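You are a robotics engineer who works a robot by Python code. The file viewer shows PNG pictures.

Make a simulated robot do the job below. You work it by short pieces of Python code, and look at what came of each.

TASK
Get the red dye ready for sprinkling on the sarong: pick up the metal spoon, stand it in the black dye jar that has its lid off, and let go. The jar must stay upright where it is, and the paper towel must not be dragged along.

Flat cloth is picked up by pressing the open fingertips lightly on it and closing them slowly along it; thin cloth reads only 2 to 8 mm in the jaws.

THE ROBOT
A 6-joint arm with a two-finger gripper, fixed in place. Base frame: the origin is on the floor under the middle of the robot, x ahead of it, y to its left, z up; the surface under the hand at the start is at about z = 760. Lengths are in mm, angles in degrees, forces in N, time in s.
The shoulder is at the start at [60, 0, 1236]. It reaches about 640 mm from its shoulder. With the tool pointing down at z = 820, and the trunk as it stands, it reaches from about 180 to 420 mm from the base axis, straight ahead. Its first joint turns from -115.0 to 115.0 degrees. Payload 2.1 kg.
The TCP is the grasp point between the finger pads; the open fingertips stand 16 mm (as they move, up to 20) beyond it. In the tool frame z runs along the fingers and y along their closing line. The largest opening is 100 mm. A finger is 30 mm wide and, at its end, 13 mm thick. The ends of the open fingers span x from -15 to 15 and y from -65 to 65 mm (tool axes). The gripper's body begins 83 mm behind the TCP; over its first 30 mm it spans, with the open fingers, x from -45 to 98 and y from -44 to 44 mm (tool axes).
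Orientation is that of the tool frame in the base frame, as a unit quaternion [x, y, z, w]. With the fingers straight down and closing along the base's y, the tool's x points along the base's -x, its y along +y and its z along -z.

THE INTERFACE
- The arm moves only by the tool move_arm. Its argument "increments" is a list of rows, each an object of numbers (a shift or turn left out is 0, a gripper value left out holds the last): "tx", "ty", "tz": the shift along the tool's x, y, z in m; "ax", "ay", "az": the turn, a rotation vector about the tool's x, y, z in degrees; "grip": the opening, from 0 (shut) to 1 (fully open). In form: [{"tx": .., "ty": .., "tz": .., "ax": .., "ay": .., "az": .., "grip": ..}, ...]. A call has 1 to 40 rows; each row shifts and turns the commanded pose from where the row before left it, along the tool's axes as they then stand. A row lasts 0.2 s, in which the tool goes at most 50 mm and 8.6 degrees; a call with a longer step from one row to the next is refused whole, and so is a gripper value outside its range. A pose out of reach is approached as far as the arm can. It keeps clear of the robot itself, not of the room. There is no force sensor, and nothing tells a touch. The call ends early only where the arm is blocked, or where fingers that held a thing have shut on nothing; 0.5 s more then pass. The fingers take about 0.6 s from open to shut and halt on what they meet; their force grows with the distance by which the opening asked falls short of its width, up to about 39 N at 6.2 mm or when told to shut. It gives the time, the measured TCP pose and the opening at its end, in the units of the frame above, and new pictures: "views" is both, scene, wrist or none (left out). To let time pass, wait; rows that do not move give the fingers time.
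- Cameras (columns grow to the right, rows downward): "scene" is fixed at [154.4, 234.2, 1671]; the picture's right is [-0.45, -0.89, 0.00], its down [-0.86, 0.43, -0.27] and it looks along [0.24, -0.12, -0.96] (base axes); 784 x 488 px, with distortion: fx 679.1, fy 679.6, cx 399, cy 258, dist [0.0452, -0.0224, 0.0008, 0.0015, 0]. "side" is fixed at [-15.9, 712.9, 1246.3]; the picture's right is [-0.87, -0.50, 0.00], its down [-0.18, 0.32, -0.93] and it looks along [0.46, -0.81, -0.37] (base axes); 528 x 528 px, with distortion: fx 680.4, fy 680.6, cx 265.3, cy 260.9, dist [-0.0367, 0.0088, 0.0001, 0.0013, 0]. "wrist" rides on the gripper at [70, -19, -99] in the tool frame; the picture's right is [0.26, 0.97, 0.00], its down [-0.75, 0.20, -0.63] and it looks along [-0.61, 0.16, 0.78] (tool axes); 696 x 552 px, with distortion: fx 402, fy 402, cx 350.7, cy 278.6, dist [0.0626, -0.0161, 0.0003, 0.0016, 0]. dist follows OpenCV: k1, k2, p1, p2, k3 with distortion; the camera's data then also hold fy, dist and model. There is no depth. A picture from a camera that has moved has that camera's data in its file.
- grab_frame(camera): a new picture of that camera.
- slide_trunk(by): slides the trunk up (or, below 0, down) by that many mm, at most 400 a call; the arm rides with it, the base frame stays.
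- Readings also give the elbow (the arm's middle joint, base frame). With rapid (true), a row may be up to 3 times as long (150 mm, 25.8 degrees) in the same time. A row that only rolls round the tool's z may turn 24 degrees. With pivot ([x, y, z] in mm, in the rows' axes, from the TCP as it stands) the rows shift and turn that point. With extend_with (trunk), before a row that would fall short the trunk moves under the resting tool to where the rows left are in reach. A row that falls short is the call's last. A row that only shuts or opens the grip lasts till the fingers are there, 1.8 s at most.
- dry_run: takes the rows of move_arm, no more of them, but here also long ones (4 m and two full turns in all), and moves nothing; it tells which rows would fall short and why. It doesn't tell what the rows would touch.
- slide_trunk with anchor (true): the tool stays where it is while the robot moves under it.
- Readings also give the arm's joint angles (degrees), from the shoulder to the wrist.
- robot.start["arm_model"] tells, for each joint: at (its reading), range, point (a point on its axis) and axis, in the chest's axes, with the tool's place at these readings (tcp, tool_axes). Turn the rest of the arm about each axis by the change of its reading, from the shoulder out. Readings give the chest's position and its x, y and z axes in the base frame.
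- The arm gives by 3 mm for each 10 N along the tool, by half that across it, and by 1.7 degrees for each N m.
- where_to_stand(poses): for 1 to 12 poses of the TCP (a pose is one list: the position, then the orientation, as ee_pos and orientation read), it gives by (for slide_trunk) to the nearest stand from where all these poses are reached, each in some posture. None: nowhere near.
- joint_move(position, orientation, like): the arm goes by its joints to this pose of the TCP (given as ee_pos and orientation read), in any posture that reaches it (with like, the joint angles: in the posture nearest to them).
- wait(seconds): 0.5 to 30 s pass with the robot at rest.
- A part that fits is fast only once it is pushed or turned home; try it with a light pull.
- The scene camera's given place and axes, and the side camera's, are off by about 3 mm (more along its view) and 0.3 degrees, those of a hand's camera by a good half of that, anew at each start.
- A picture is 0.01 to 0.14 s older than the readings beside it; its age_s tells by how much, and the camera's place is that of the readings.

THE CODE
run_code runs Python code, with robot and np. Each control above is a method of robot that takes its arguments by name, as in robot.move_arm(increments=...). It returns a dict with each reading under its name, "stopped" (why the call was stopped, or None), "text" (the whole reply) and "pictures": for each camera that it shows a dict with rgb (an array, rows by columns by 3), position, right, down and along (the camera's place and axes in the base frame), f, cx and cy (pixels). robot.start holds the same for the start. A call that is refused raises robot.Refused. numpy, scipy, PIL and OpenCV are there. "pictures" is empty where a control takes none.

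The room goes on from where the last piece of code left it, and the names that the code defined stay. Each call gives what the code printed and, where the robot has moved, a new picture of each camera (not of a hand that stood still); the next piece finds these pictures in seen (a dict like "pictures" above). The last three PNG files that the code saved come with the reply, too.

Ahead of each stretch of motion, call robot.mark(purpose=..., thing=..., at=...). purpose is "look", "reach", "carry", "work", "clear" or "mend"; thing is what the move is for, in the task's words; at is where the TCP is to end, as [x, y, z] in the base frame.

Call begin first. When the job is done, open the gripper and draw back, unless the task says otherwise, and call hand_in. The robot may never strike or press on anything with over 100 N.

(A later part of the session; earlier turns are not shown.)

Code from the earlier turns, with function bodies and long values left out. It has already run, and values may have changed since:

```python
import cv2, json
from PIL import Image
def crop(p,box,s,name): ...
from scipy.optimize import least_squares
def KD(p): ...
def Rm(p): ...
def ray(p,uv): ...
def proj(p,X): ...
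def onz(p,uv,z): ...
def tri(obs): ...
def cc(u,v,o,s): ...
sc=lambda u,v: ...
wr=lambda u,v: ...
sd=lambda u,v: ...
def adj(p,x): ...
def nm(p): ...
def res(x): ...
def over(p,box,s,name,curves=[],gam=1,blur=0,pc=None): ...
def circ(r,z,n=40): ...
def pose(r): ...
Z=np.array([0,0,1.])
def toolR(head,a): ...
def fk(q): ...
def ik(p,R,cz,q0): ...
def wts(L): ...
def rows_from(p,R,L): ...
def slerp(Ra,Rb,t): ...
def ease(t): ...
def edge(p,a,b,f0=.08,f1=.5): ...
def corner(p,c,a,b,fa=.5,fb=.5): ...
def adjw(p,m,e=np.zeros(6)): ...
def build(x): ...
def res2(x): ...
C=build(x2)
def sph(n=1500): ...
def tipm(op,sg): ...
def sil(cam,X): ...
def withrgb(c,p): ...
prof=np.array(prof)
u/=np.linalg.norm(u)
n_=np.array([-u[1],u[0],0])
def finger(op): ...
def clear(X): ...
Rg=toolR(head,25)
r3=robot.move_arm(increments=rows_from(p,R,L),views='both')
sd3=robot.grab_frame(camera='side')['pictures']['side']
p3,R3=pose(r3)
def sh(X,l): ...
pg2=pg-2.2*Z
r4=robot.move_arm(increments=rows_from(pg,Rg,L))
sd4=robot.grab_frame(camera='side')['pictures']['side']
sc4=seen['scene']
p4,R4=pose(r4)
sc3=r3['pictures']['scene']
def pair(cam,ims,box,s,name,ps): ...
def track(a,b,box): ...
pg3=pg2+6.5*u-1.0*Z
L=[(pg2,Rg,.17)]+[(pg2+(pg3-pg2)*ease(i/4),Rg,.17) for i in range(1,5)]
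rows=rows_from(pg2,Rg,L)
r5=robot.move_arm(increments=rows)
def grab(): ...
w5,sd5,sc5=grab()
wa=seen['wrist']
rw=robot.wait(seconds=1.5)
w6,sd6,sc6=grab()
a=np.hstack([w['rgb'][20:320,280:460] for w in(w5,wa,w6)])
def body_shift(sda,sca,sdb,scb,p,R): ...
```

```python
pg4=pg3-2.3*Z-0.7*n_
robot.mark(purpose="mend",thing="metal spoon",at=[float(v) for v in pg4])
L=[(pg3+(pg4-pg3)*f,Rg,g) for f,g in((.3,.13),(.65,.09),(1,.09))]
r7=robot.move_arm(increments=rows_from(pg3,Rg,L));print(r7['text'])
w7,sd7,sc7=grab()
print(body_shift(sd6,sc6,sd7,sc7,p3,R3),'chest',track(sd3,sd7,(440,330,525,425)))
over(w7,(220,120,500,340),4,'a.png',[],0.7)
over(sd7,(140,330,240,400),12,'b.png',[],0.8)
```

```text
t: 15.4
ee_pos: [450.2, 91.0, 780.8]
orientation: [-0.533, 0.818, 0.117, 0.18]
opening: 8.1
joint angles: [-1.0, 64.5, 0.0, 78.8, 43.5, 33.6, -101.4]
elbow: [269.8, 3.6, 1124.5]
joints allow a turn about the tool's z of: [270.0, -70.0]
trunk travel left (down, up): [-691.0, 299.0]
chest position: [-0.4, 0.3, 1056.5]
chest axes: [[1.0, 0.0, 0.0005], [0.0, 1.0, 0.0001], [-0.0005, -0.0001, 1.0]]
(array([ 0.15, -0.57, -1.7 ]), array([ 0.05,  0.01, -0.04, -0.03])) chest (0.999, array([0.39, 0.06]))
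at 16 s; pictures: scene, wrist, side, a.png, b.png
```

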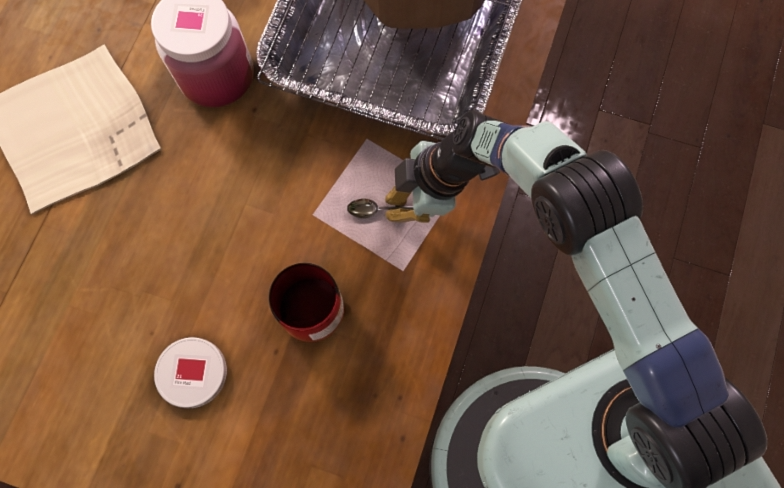

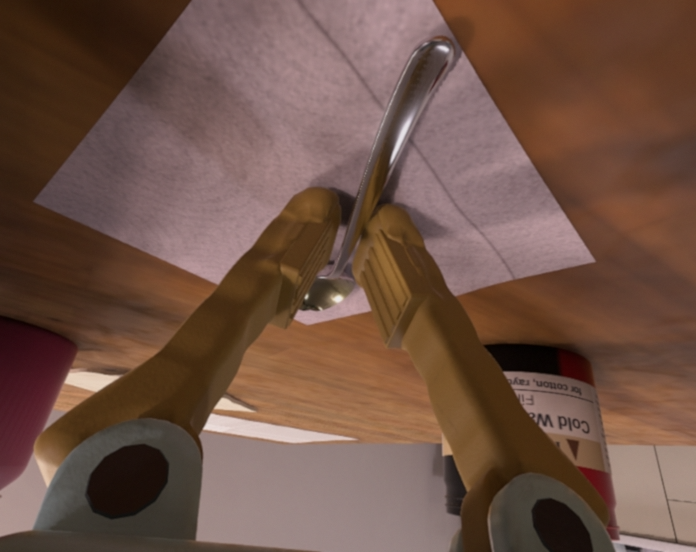

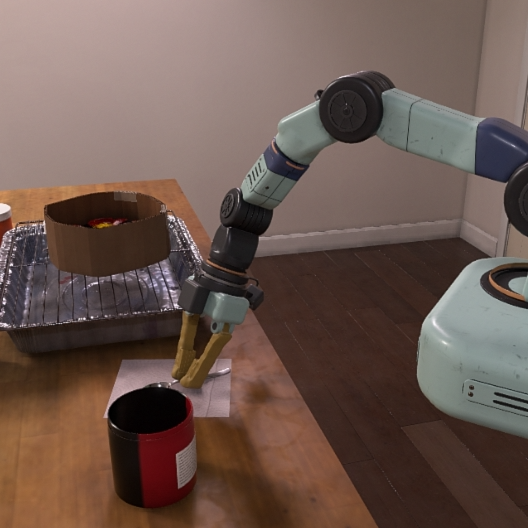

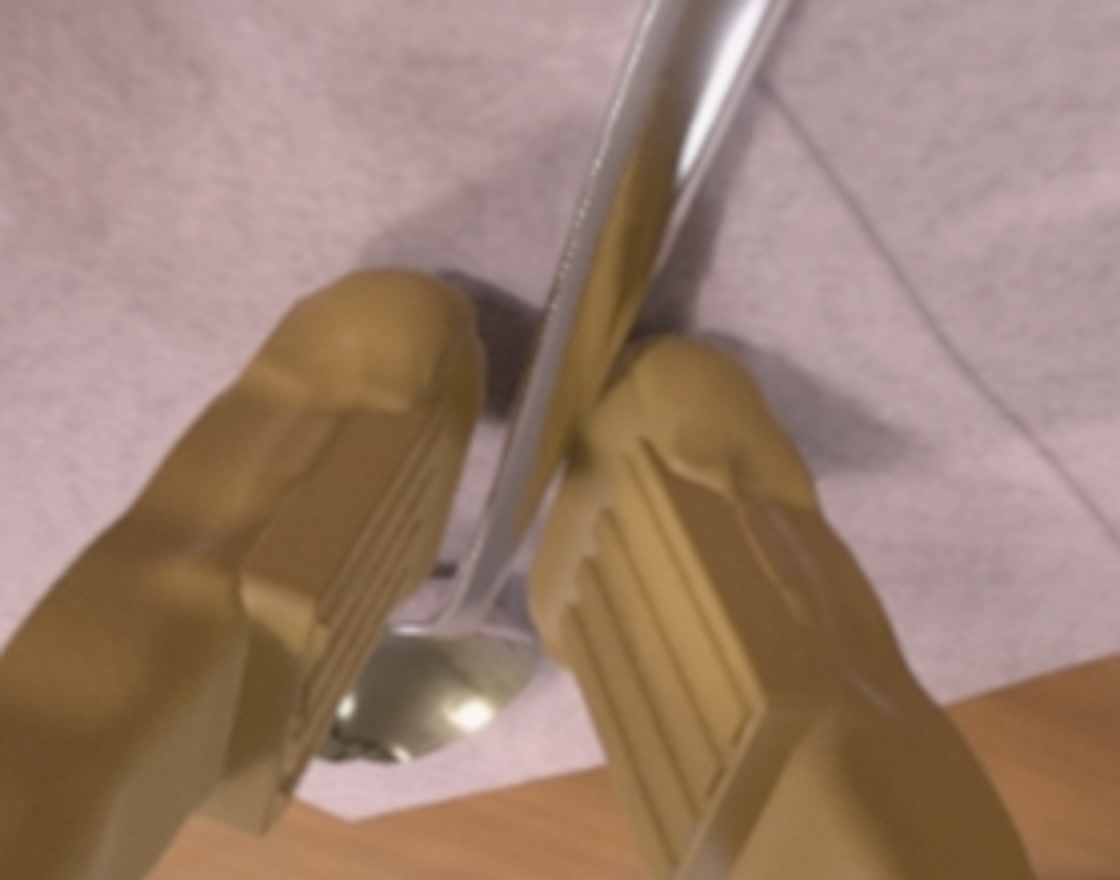

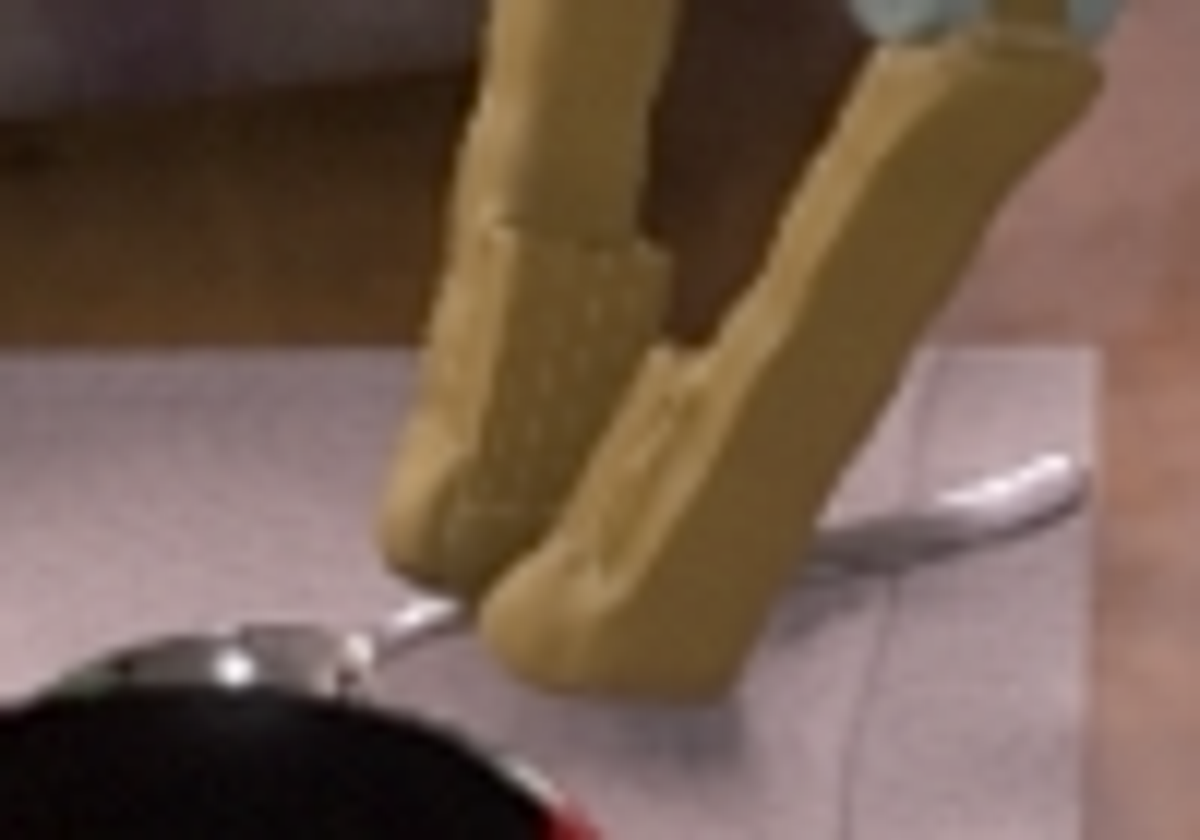

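```python
robot.mark(purpose="mend",thing="metal spoon",at=[float(v) for v in pg4])
r8=robot.move_arm(increments=[{'grip':0.015}]);print(r8['text'])
w8,sd8,sc8=grab()
print(body_shift(sd7,sc7,sd8,sc8,p3,R3),'chest',track(sd3,sd8,(440,330,525,425)))
over(w8,(220,120,500,340),4,'a.png',[],0.7)
over(sd8,(140,330,240,400),12,'b.png',[],0.8)
```

```text
t: 16.4
ee_pos: [450.1, 91.1, 780.4]
orientation: [-0.533, 0.818, 0.117, 0.181]
opening: 5.5
joint angles: [-1.0, 64.4, 0.0, 79.0, 43.7, 33.5, -101.6]
elbow: [269.8, 3.6, 1124.5]
joints allow a turn about the tool's z of: [270.0, -70.0]
trunk travel left (down, up): [-691.0, 299.0]
chest position: [-0.2, 0.6, 1056.5]
chest axes: [[1.0, 0.0, 0.0003], [0.0, 1.0, -0.0002], [-0.0003, 0.0002, 1.0]]
(array([-0.08,  0.2 , -0.46]), array([ 0.04,  0.01, -0.03, -0.02])) chest (0.999, array([0.29, 0.07]))
at 16 s; pictures: scene, wrist, side, a.png, b.png
```

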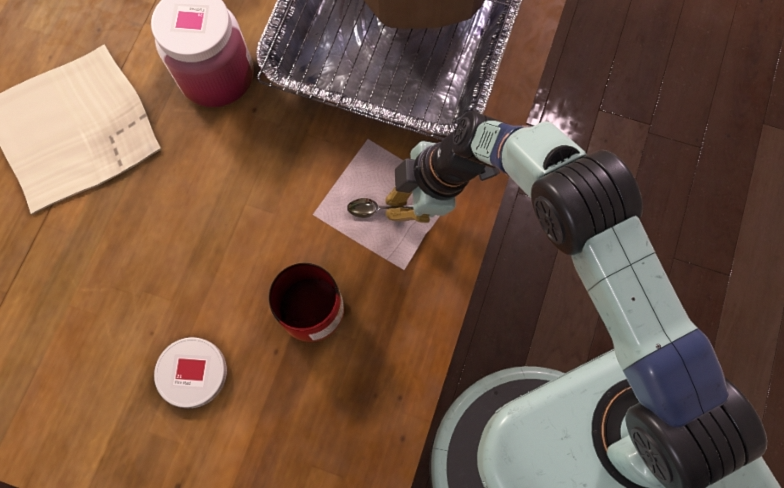

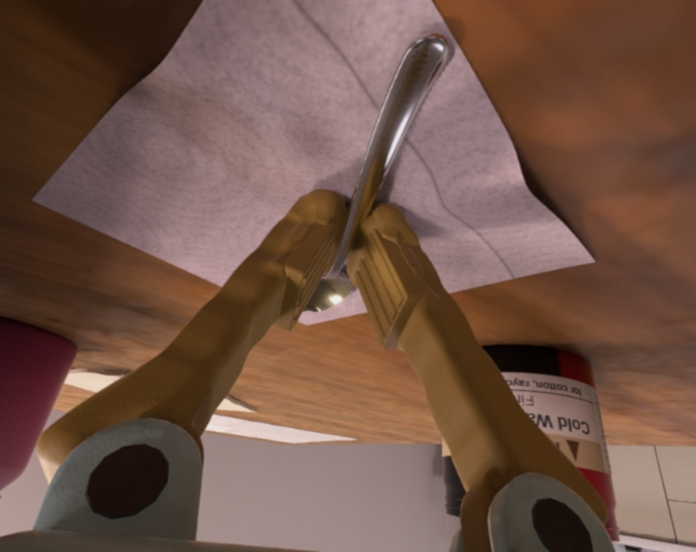

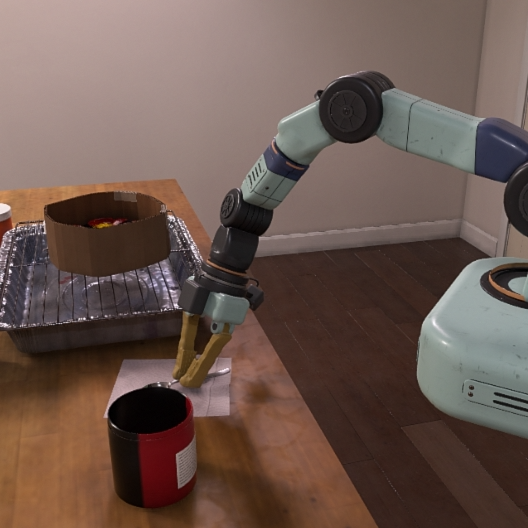

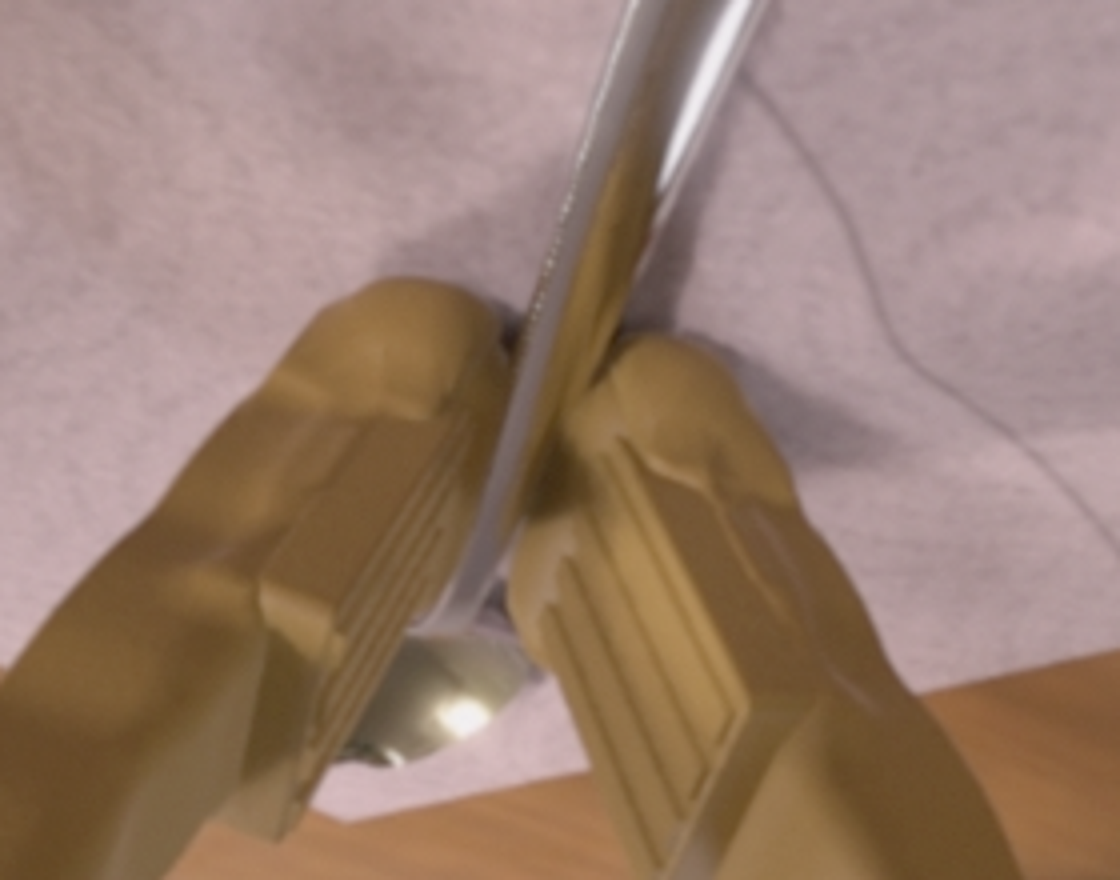

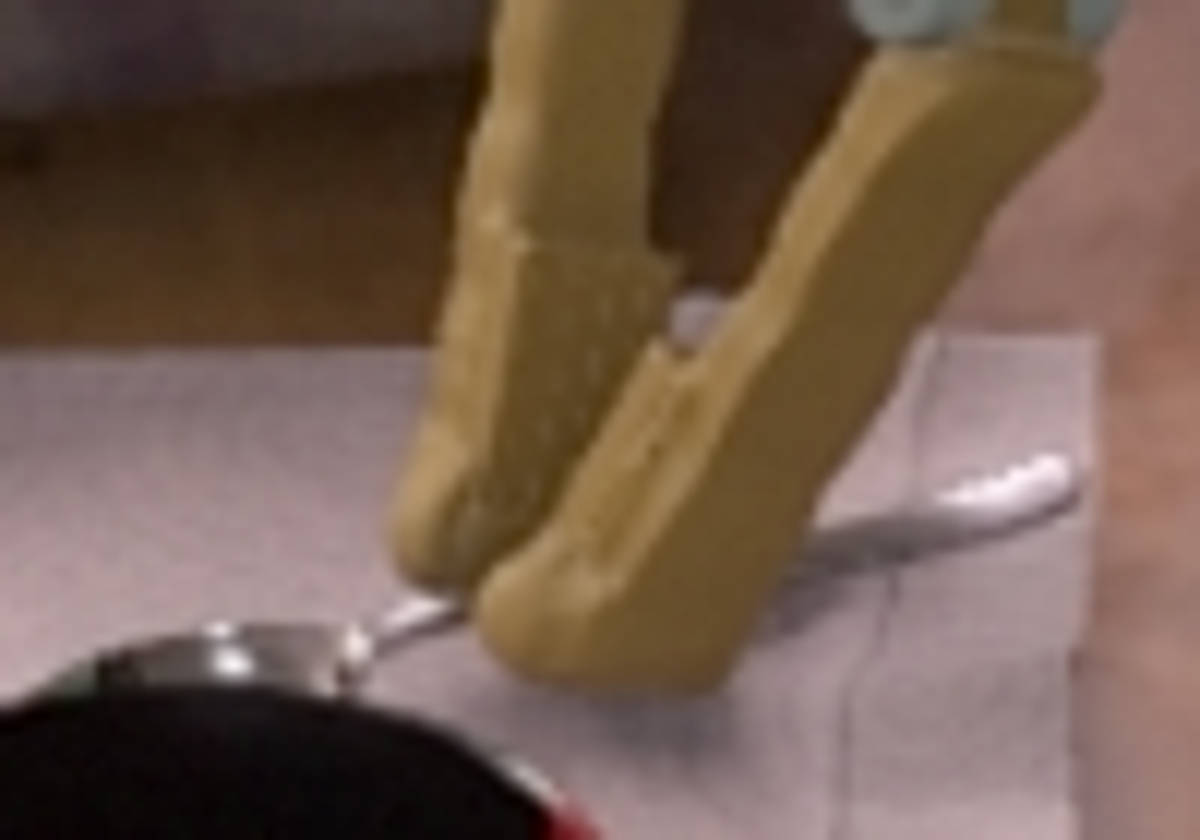

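```python
robot.mark(purpose="carry",thing="metal spoon",at=[380.,260.,845.])
pl=pg4+12*Z
L=[(pg4+(pl-pg4)*ease(i/5),Rg) for i in range(1,6)]
r9=robot.move_arm(increments=rows_from(pg4,Rg,L));print(r9['text'])
w9,sd9,sc9=grab()
over(w9,(220,120,500,340),4,'a.png',[],0.7)
over(sd9,(100,320,250,430),8,'b.png',[],0.8)
```

```text
t: 18.3
ee_pos: [452.1, 91.3, 791.5]
orientation: [-0.533, 0.818, 0.117, 0.18]
opening: 5.2
joint angles: [-1.0, 62.5, 0.0, 79.6, 42.3, 34.5, -99.9]
elbow: [264.9, 4.3, 1130.1]
joints allow a turn about the tool's z of: [270.0, -70.0]
trunk travel left (down, up): [-691.0, 299.0]
chest position: [-0.0, 0.6, 1056.5]
chest axes: [[1.0, 0.0, 0.0], [0.0, 1.0, -0.0002], [0.0, 0.0002, 1.0]]
at 18 s; pictures: scene, wrist, side, a.png, b.png
```

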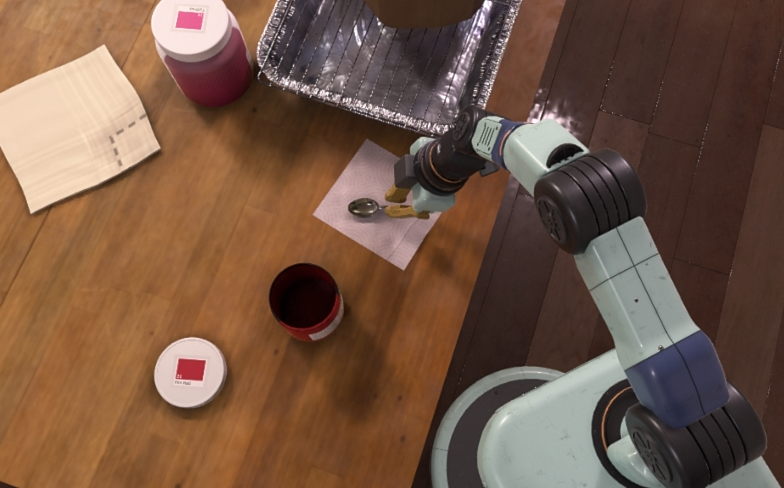

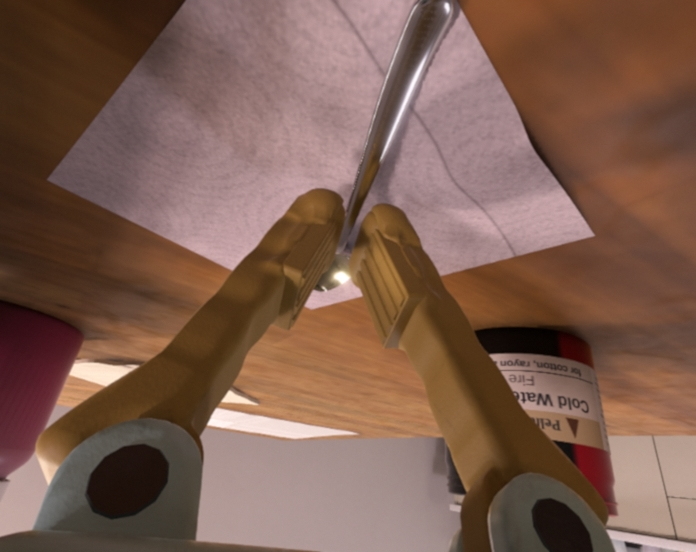

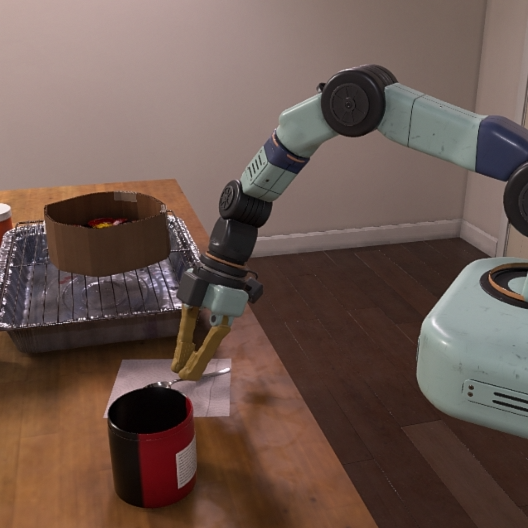

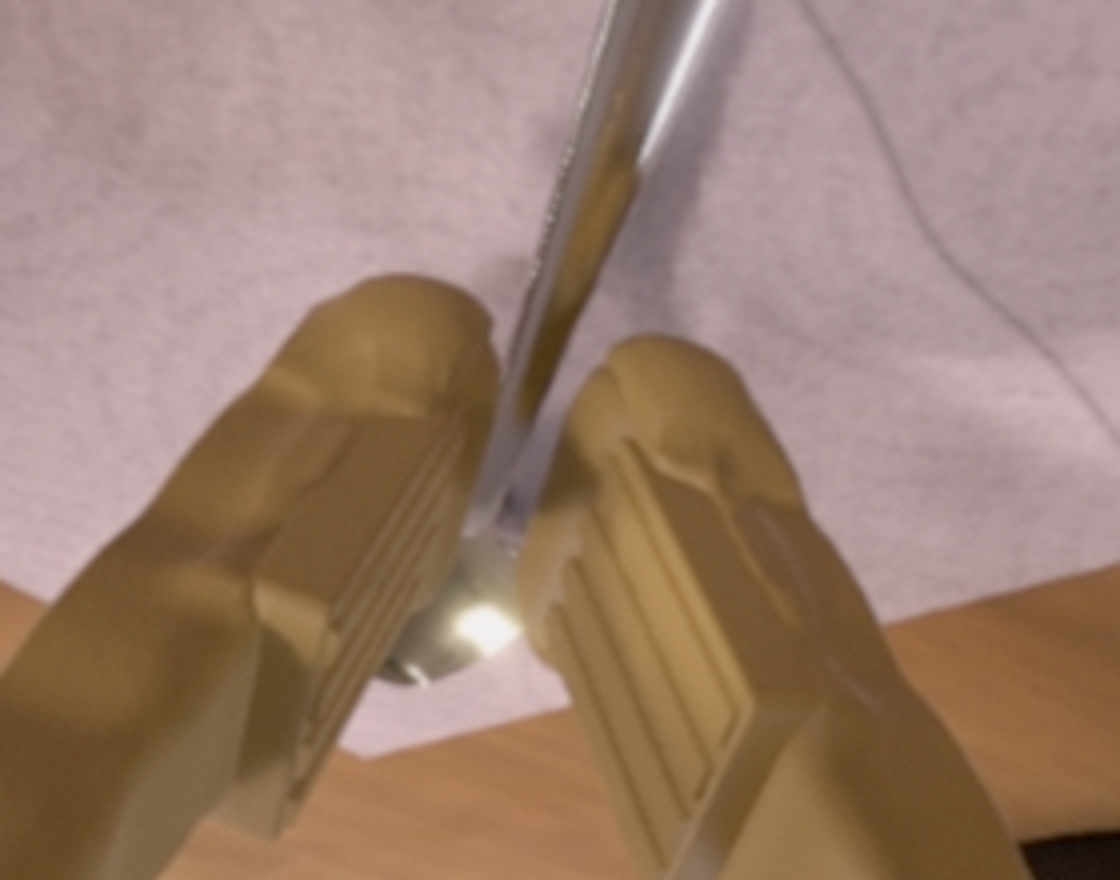

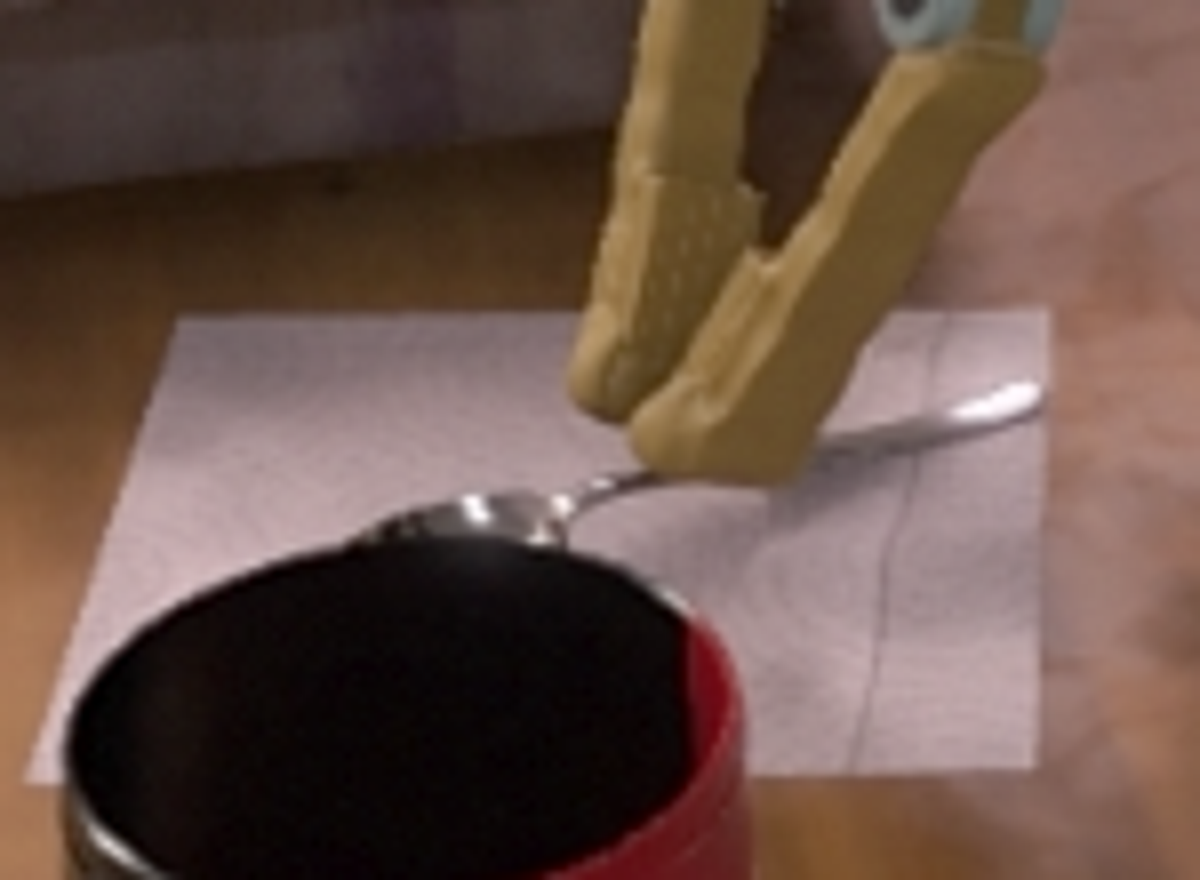

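```python
pg5=pg4+1.3*Z
robot.mark(purpose="mend",thing="metal spoon",at=[float(v) for v in pg5])
L=[(pl+(pg5-pl)*ease(i/5),Rg,.13) for i in range(1,6)]
r10=robot.move_arm(increments=[{'grip':.13}]+rows_from(pl,Rg,L));print(r10['text'])
w10,sd10,sc10=grab()
print(body_shift(sd8,sc8,sd10,sc10,p3,R3),'chest',track(sd3,sd10,(440,330,525,425)))
over(w10,(220,120,500,340),4,'a.png',[],0.7)
over(sd10,(140,330,240,400),12,'b.png',[],0.8)
```

```text
t: 20.2
ee_pos: [451.0, 91.8, 782.1]
orientation: [-0.533, 0.818, 0.117, 0.181]
opening: 12.9
joint angles: [-1.1, 64.5, 0.0, 78.5, 43.3, 33.7, -101.1]
elbow: [266.0, 2.7, 1121.7]
joints allow a turn about the tool's z of: [270.0, -70.0]
trunk travel left (down, up): [-691.0, 299.0]
chest position: [-0.1, 0.5, 1056.5]
chest axes: [[1.0, 0.0, 0.0002], [0.0, 1.0, -0.0001], [-0.0002, 0.0001, 1.0]]
(array([ 1.  , -0.93,  0.77]), array([ 0.1 ,  0.02, -0.08, -0.06])) chest (0.999, array([ 0.15, -0.03]))
at 20 s; pictures: scene, wrist, side, a.png, b.png
```

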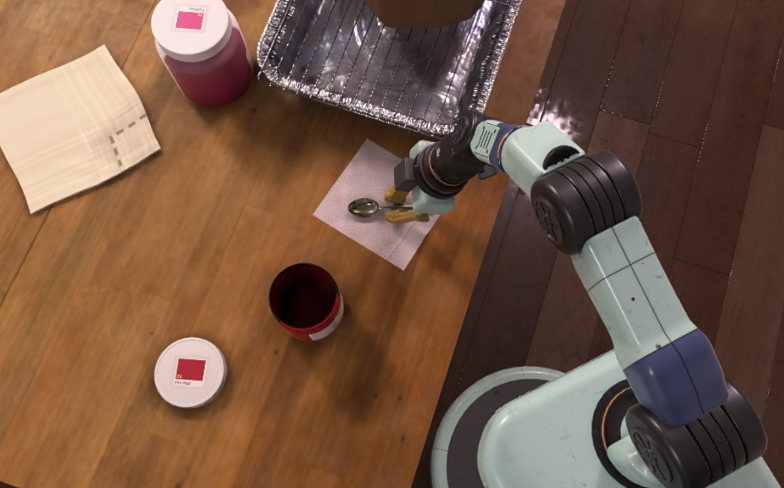

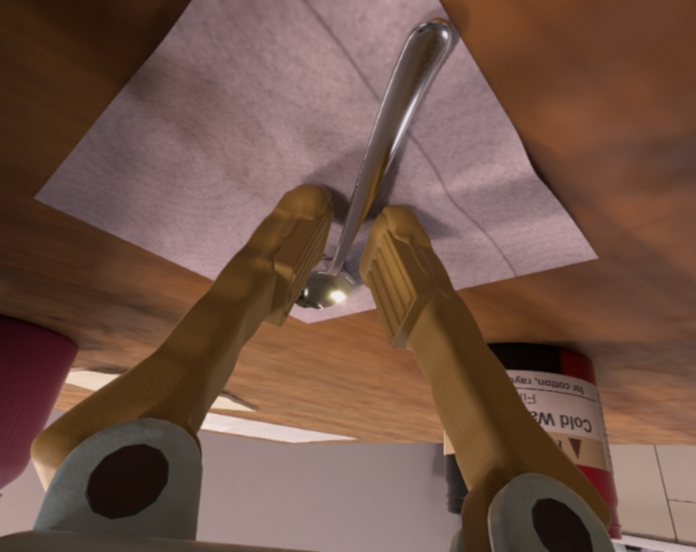

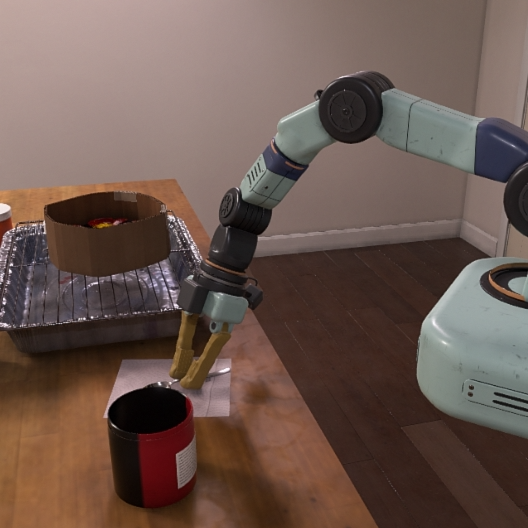

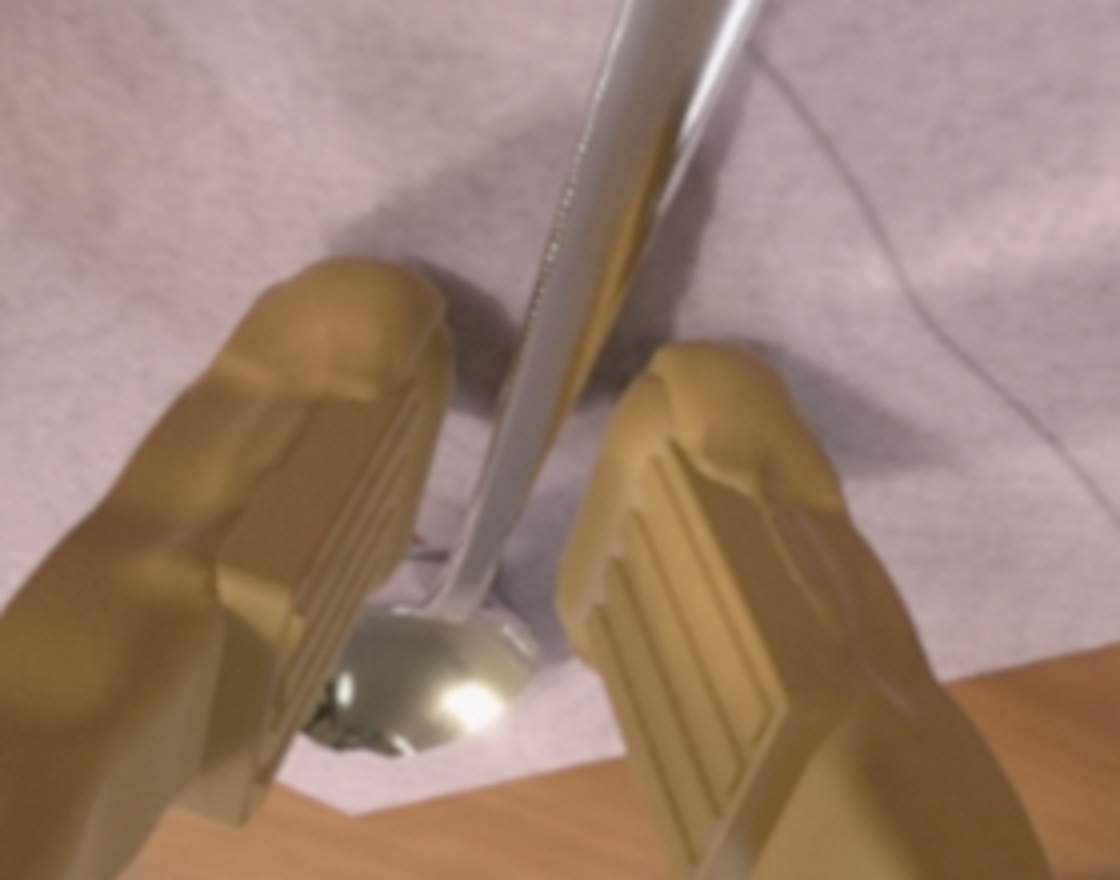

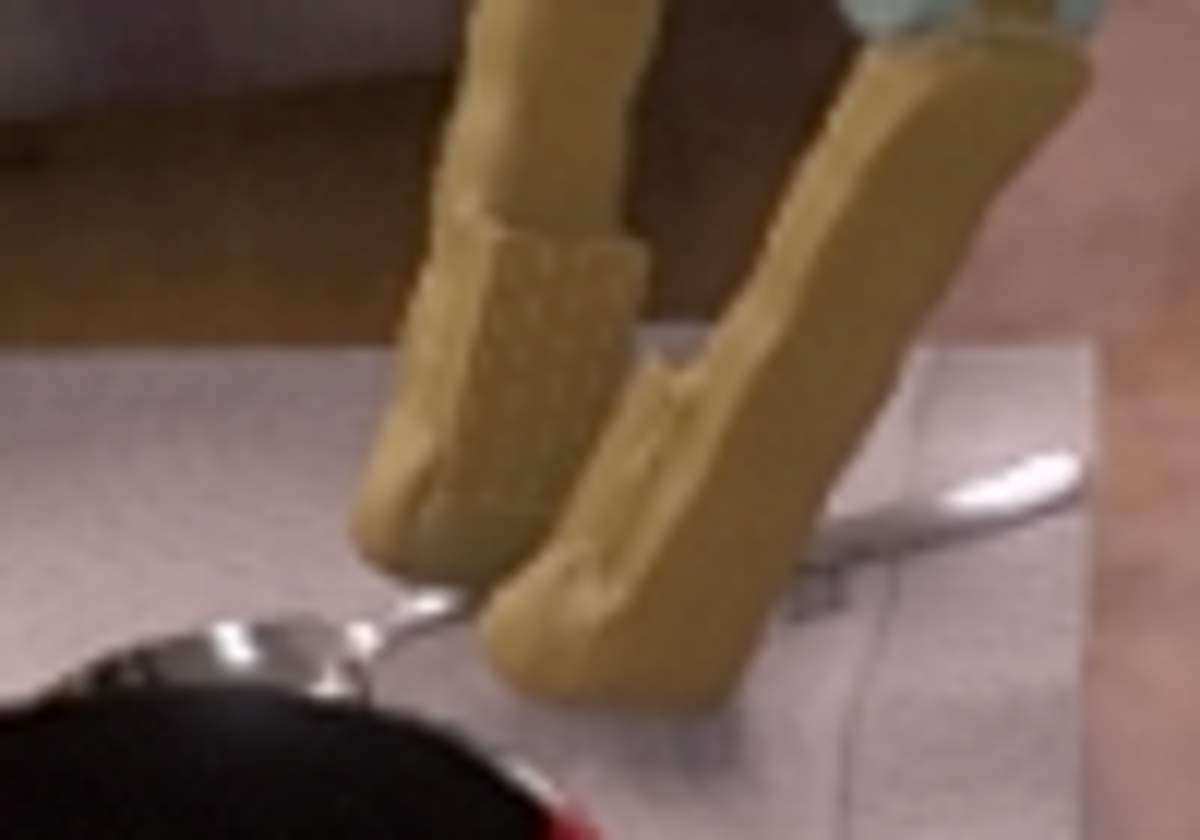

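```python
pg6=pg5-0.4*Z
robot.mark(purpose="mend",thing="metal spoon",at=[float(v) for v in pg6])
r11=robot.move_arm(increments=rows_from(pg5,Rg,[(pg5-.15*Z,Rg,0),(pg6,Rg,0)])+[{'grip':0.0}]);print(r11['text'])
w11,sd11,sc11=grab()
print(body_shift(sd10,sc10,sd11,sc11,p3,R3),'chest',track(sd3,sd11,(440,330,525,425)))
over(w11,(220,120,500,340),4,'a.png',[],0.7)
over(sd11,(140,330,240,400),12,'b.png',[],0.8)
```

```text
t: 21.6
ee_pos: [451.9, 92.3, 781.4]
orientation: [-0.533, 0.818, 0.117, 0.181]
opening: 5.1
joint angles: [-1.1, 64.5, 0.0, 78.7, 43.5, 33.5, -101.4]
elbow: [266.0, 2.7, 1121.7]
joints allow a turn about the tool's z of: [270.0, -70.0]
trunk travel left (down, up): [-691.0, 299.0]
chest position: [-0.1, 0.5, 1056.5]
chest axes: [[1.0, 0.0, 0.0001], [0.0, 1.0, -0.0001], [-0.0001, 0.0001, 1.0]]
(array([-0.08,  0.42, -0.85]), array([-0.03, -0.01,  0.02,  0.02])) chest (0.999, array([0.15, 0.03]))
at 22 s; pictures: scene, wrist, side, a.png, b.png
```

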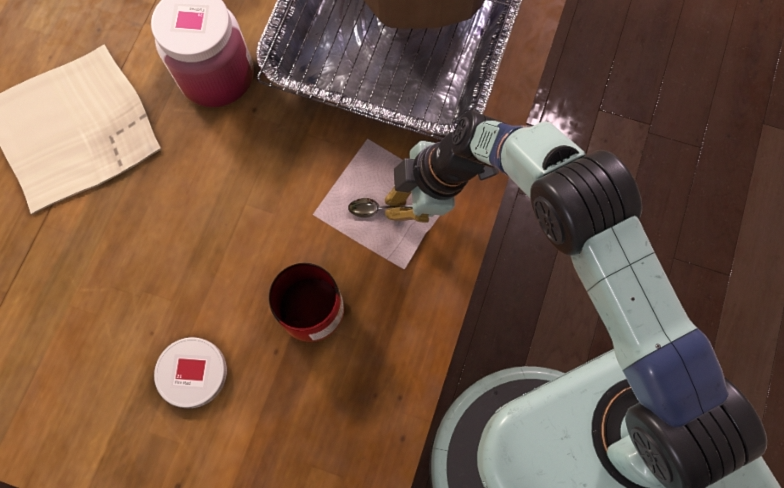

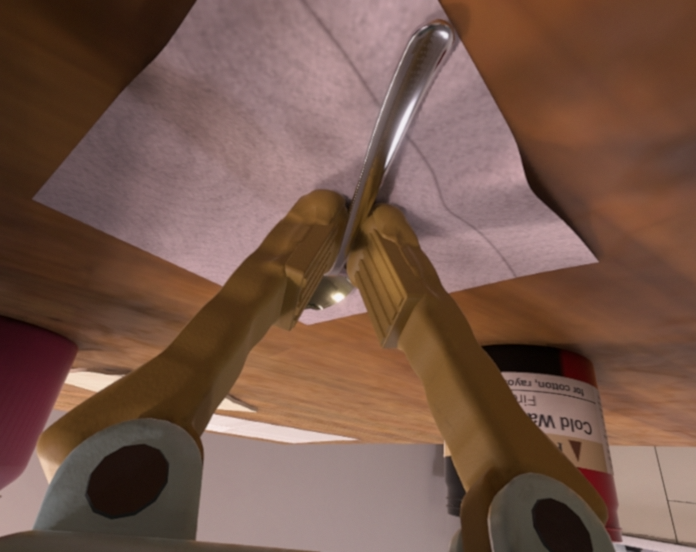

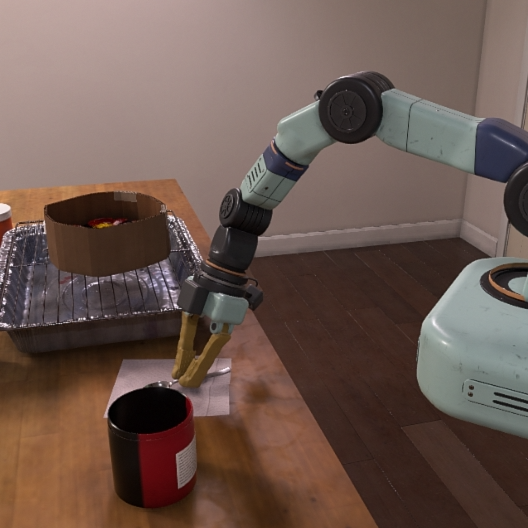

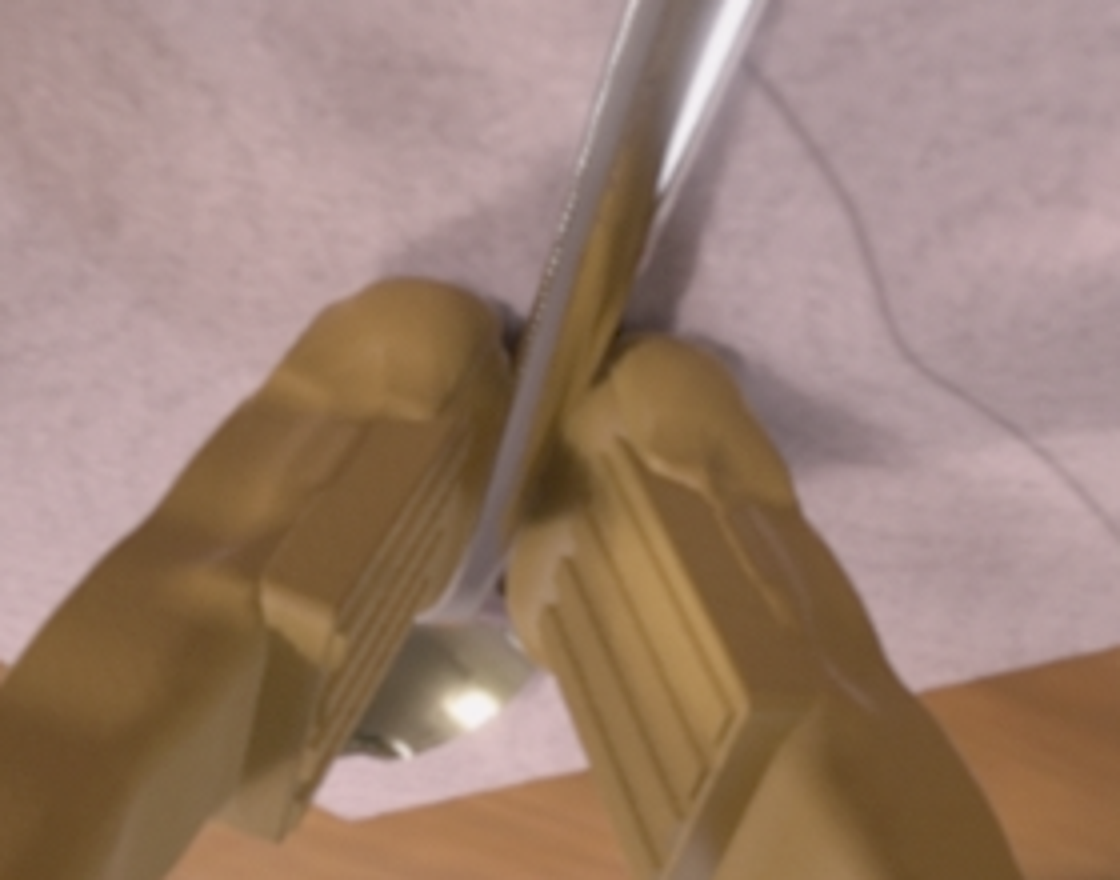

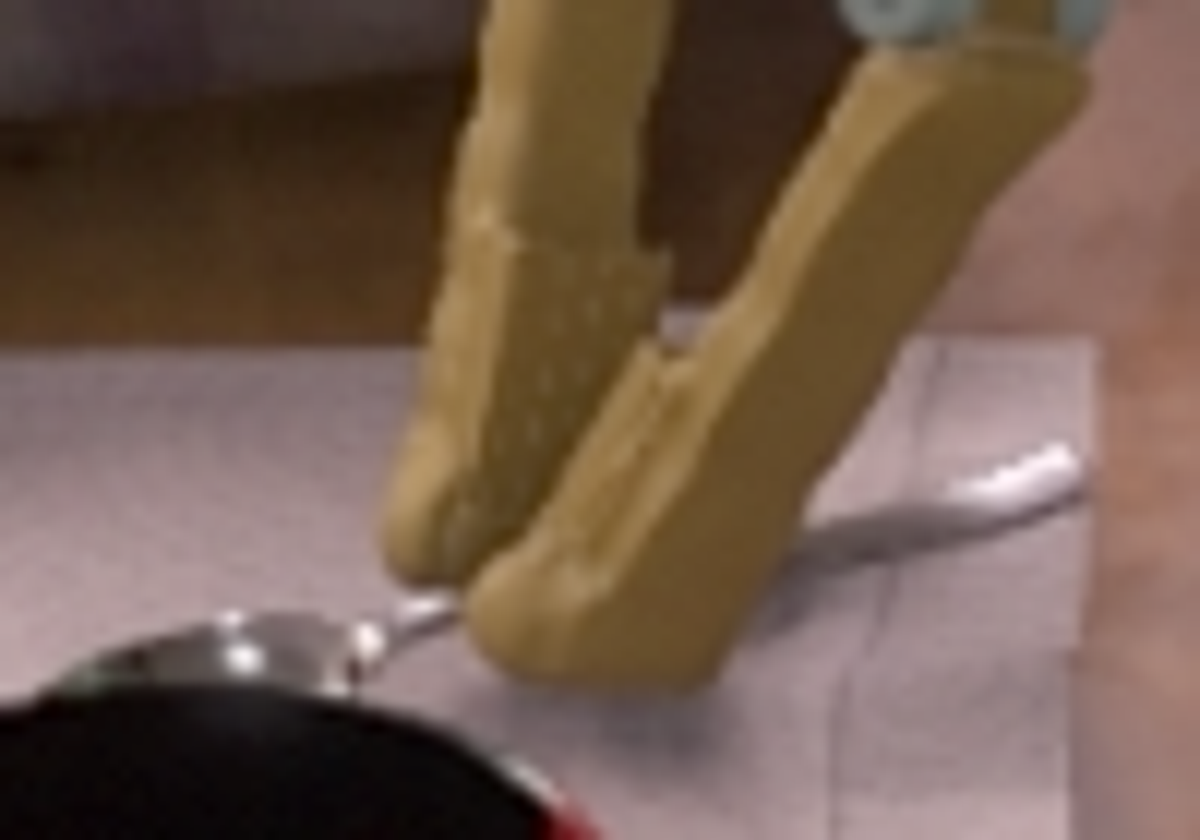

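```python
robot.mark(purpose="carry",thing="metal spoon",at=[380.,260.,845.])
pl=pg6+15*Z
L=[(pg6+(pl-pg6)*ease(i/5),Rg,0) for i in range(1,6)]
r12=robot.move_arm(increments=rows_from(pg6,Rg,L));print(r12['text'])
w12,sd12,sc12=grab()
over(w12,(220,120,500,340),4,'a.png',[],0.7)
over(sd12,(100,320,250,430),8,'b.png',[],0.8)
```

```text
t: 23.0
ee_pos: [450.3, 91.9, 795.5]
orientation: [-0.533, 0.818, 0.117, 0.181]
opening: 5.1
joint angles: [-1.2, 61.3, 0.0, 80.8, 42.3, 34.3, -99.8]
elbow: [268.3, 1.3, 1132.2]
joints allow a turn about the tool's z of: [270.0, -70.0]
trunk travel left (down, up): [-691.0, 299.0]
chest position: [0.1, 0.6, 1056.5]
chest axes: [[1.0, 0.0, -0.0001], [0.0, 1.0, -0.0002], [0.0001, 0.0002, 1.0]]
at 23 s; pictures: scene, wrist, side, a.png, b.png
```

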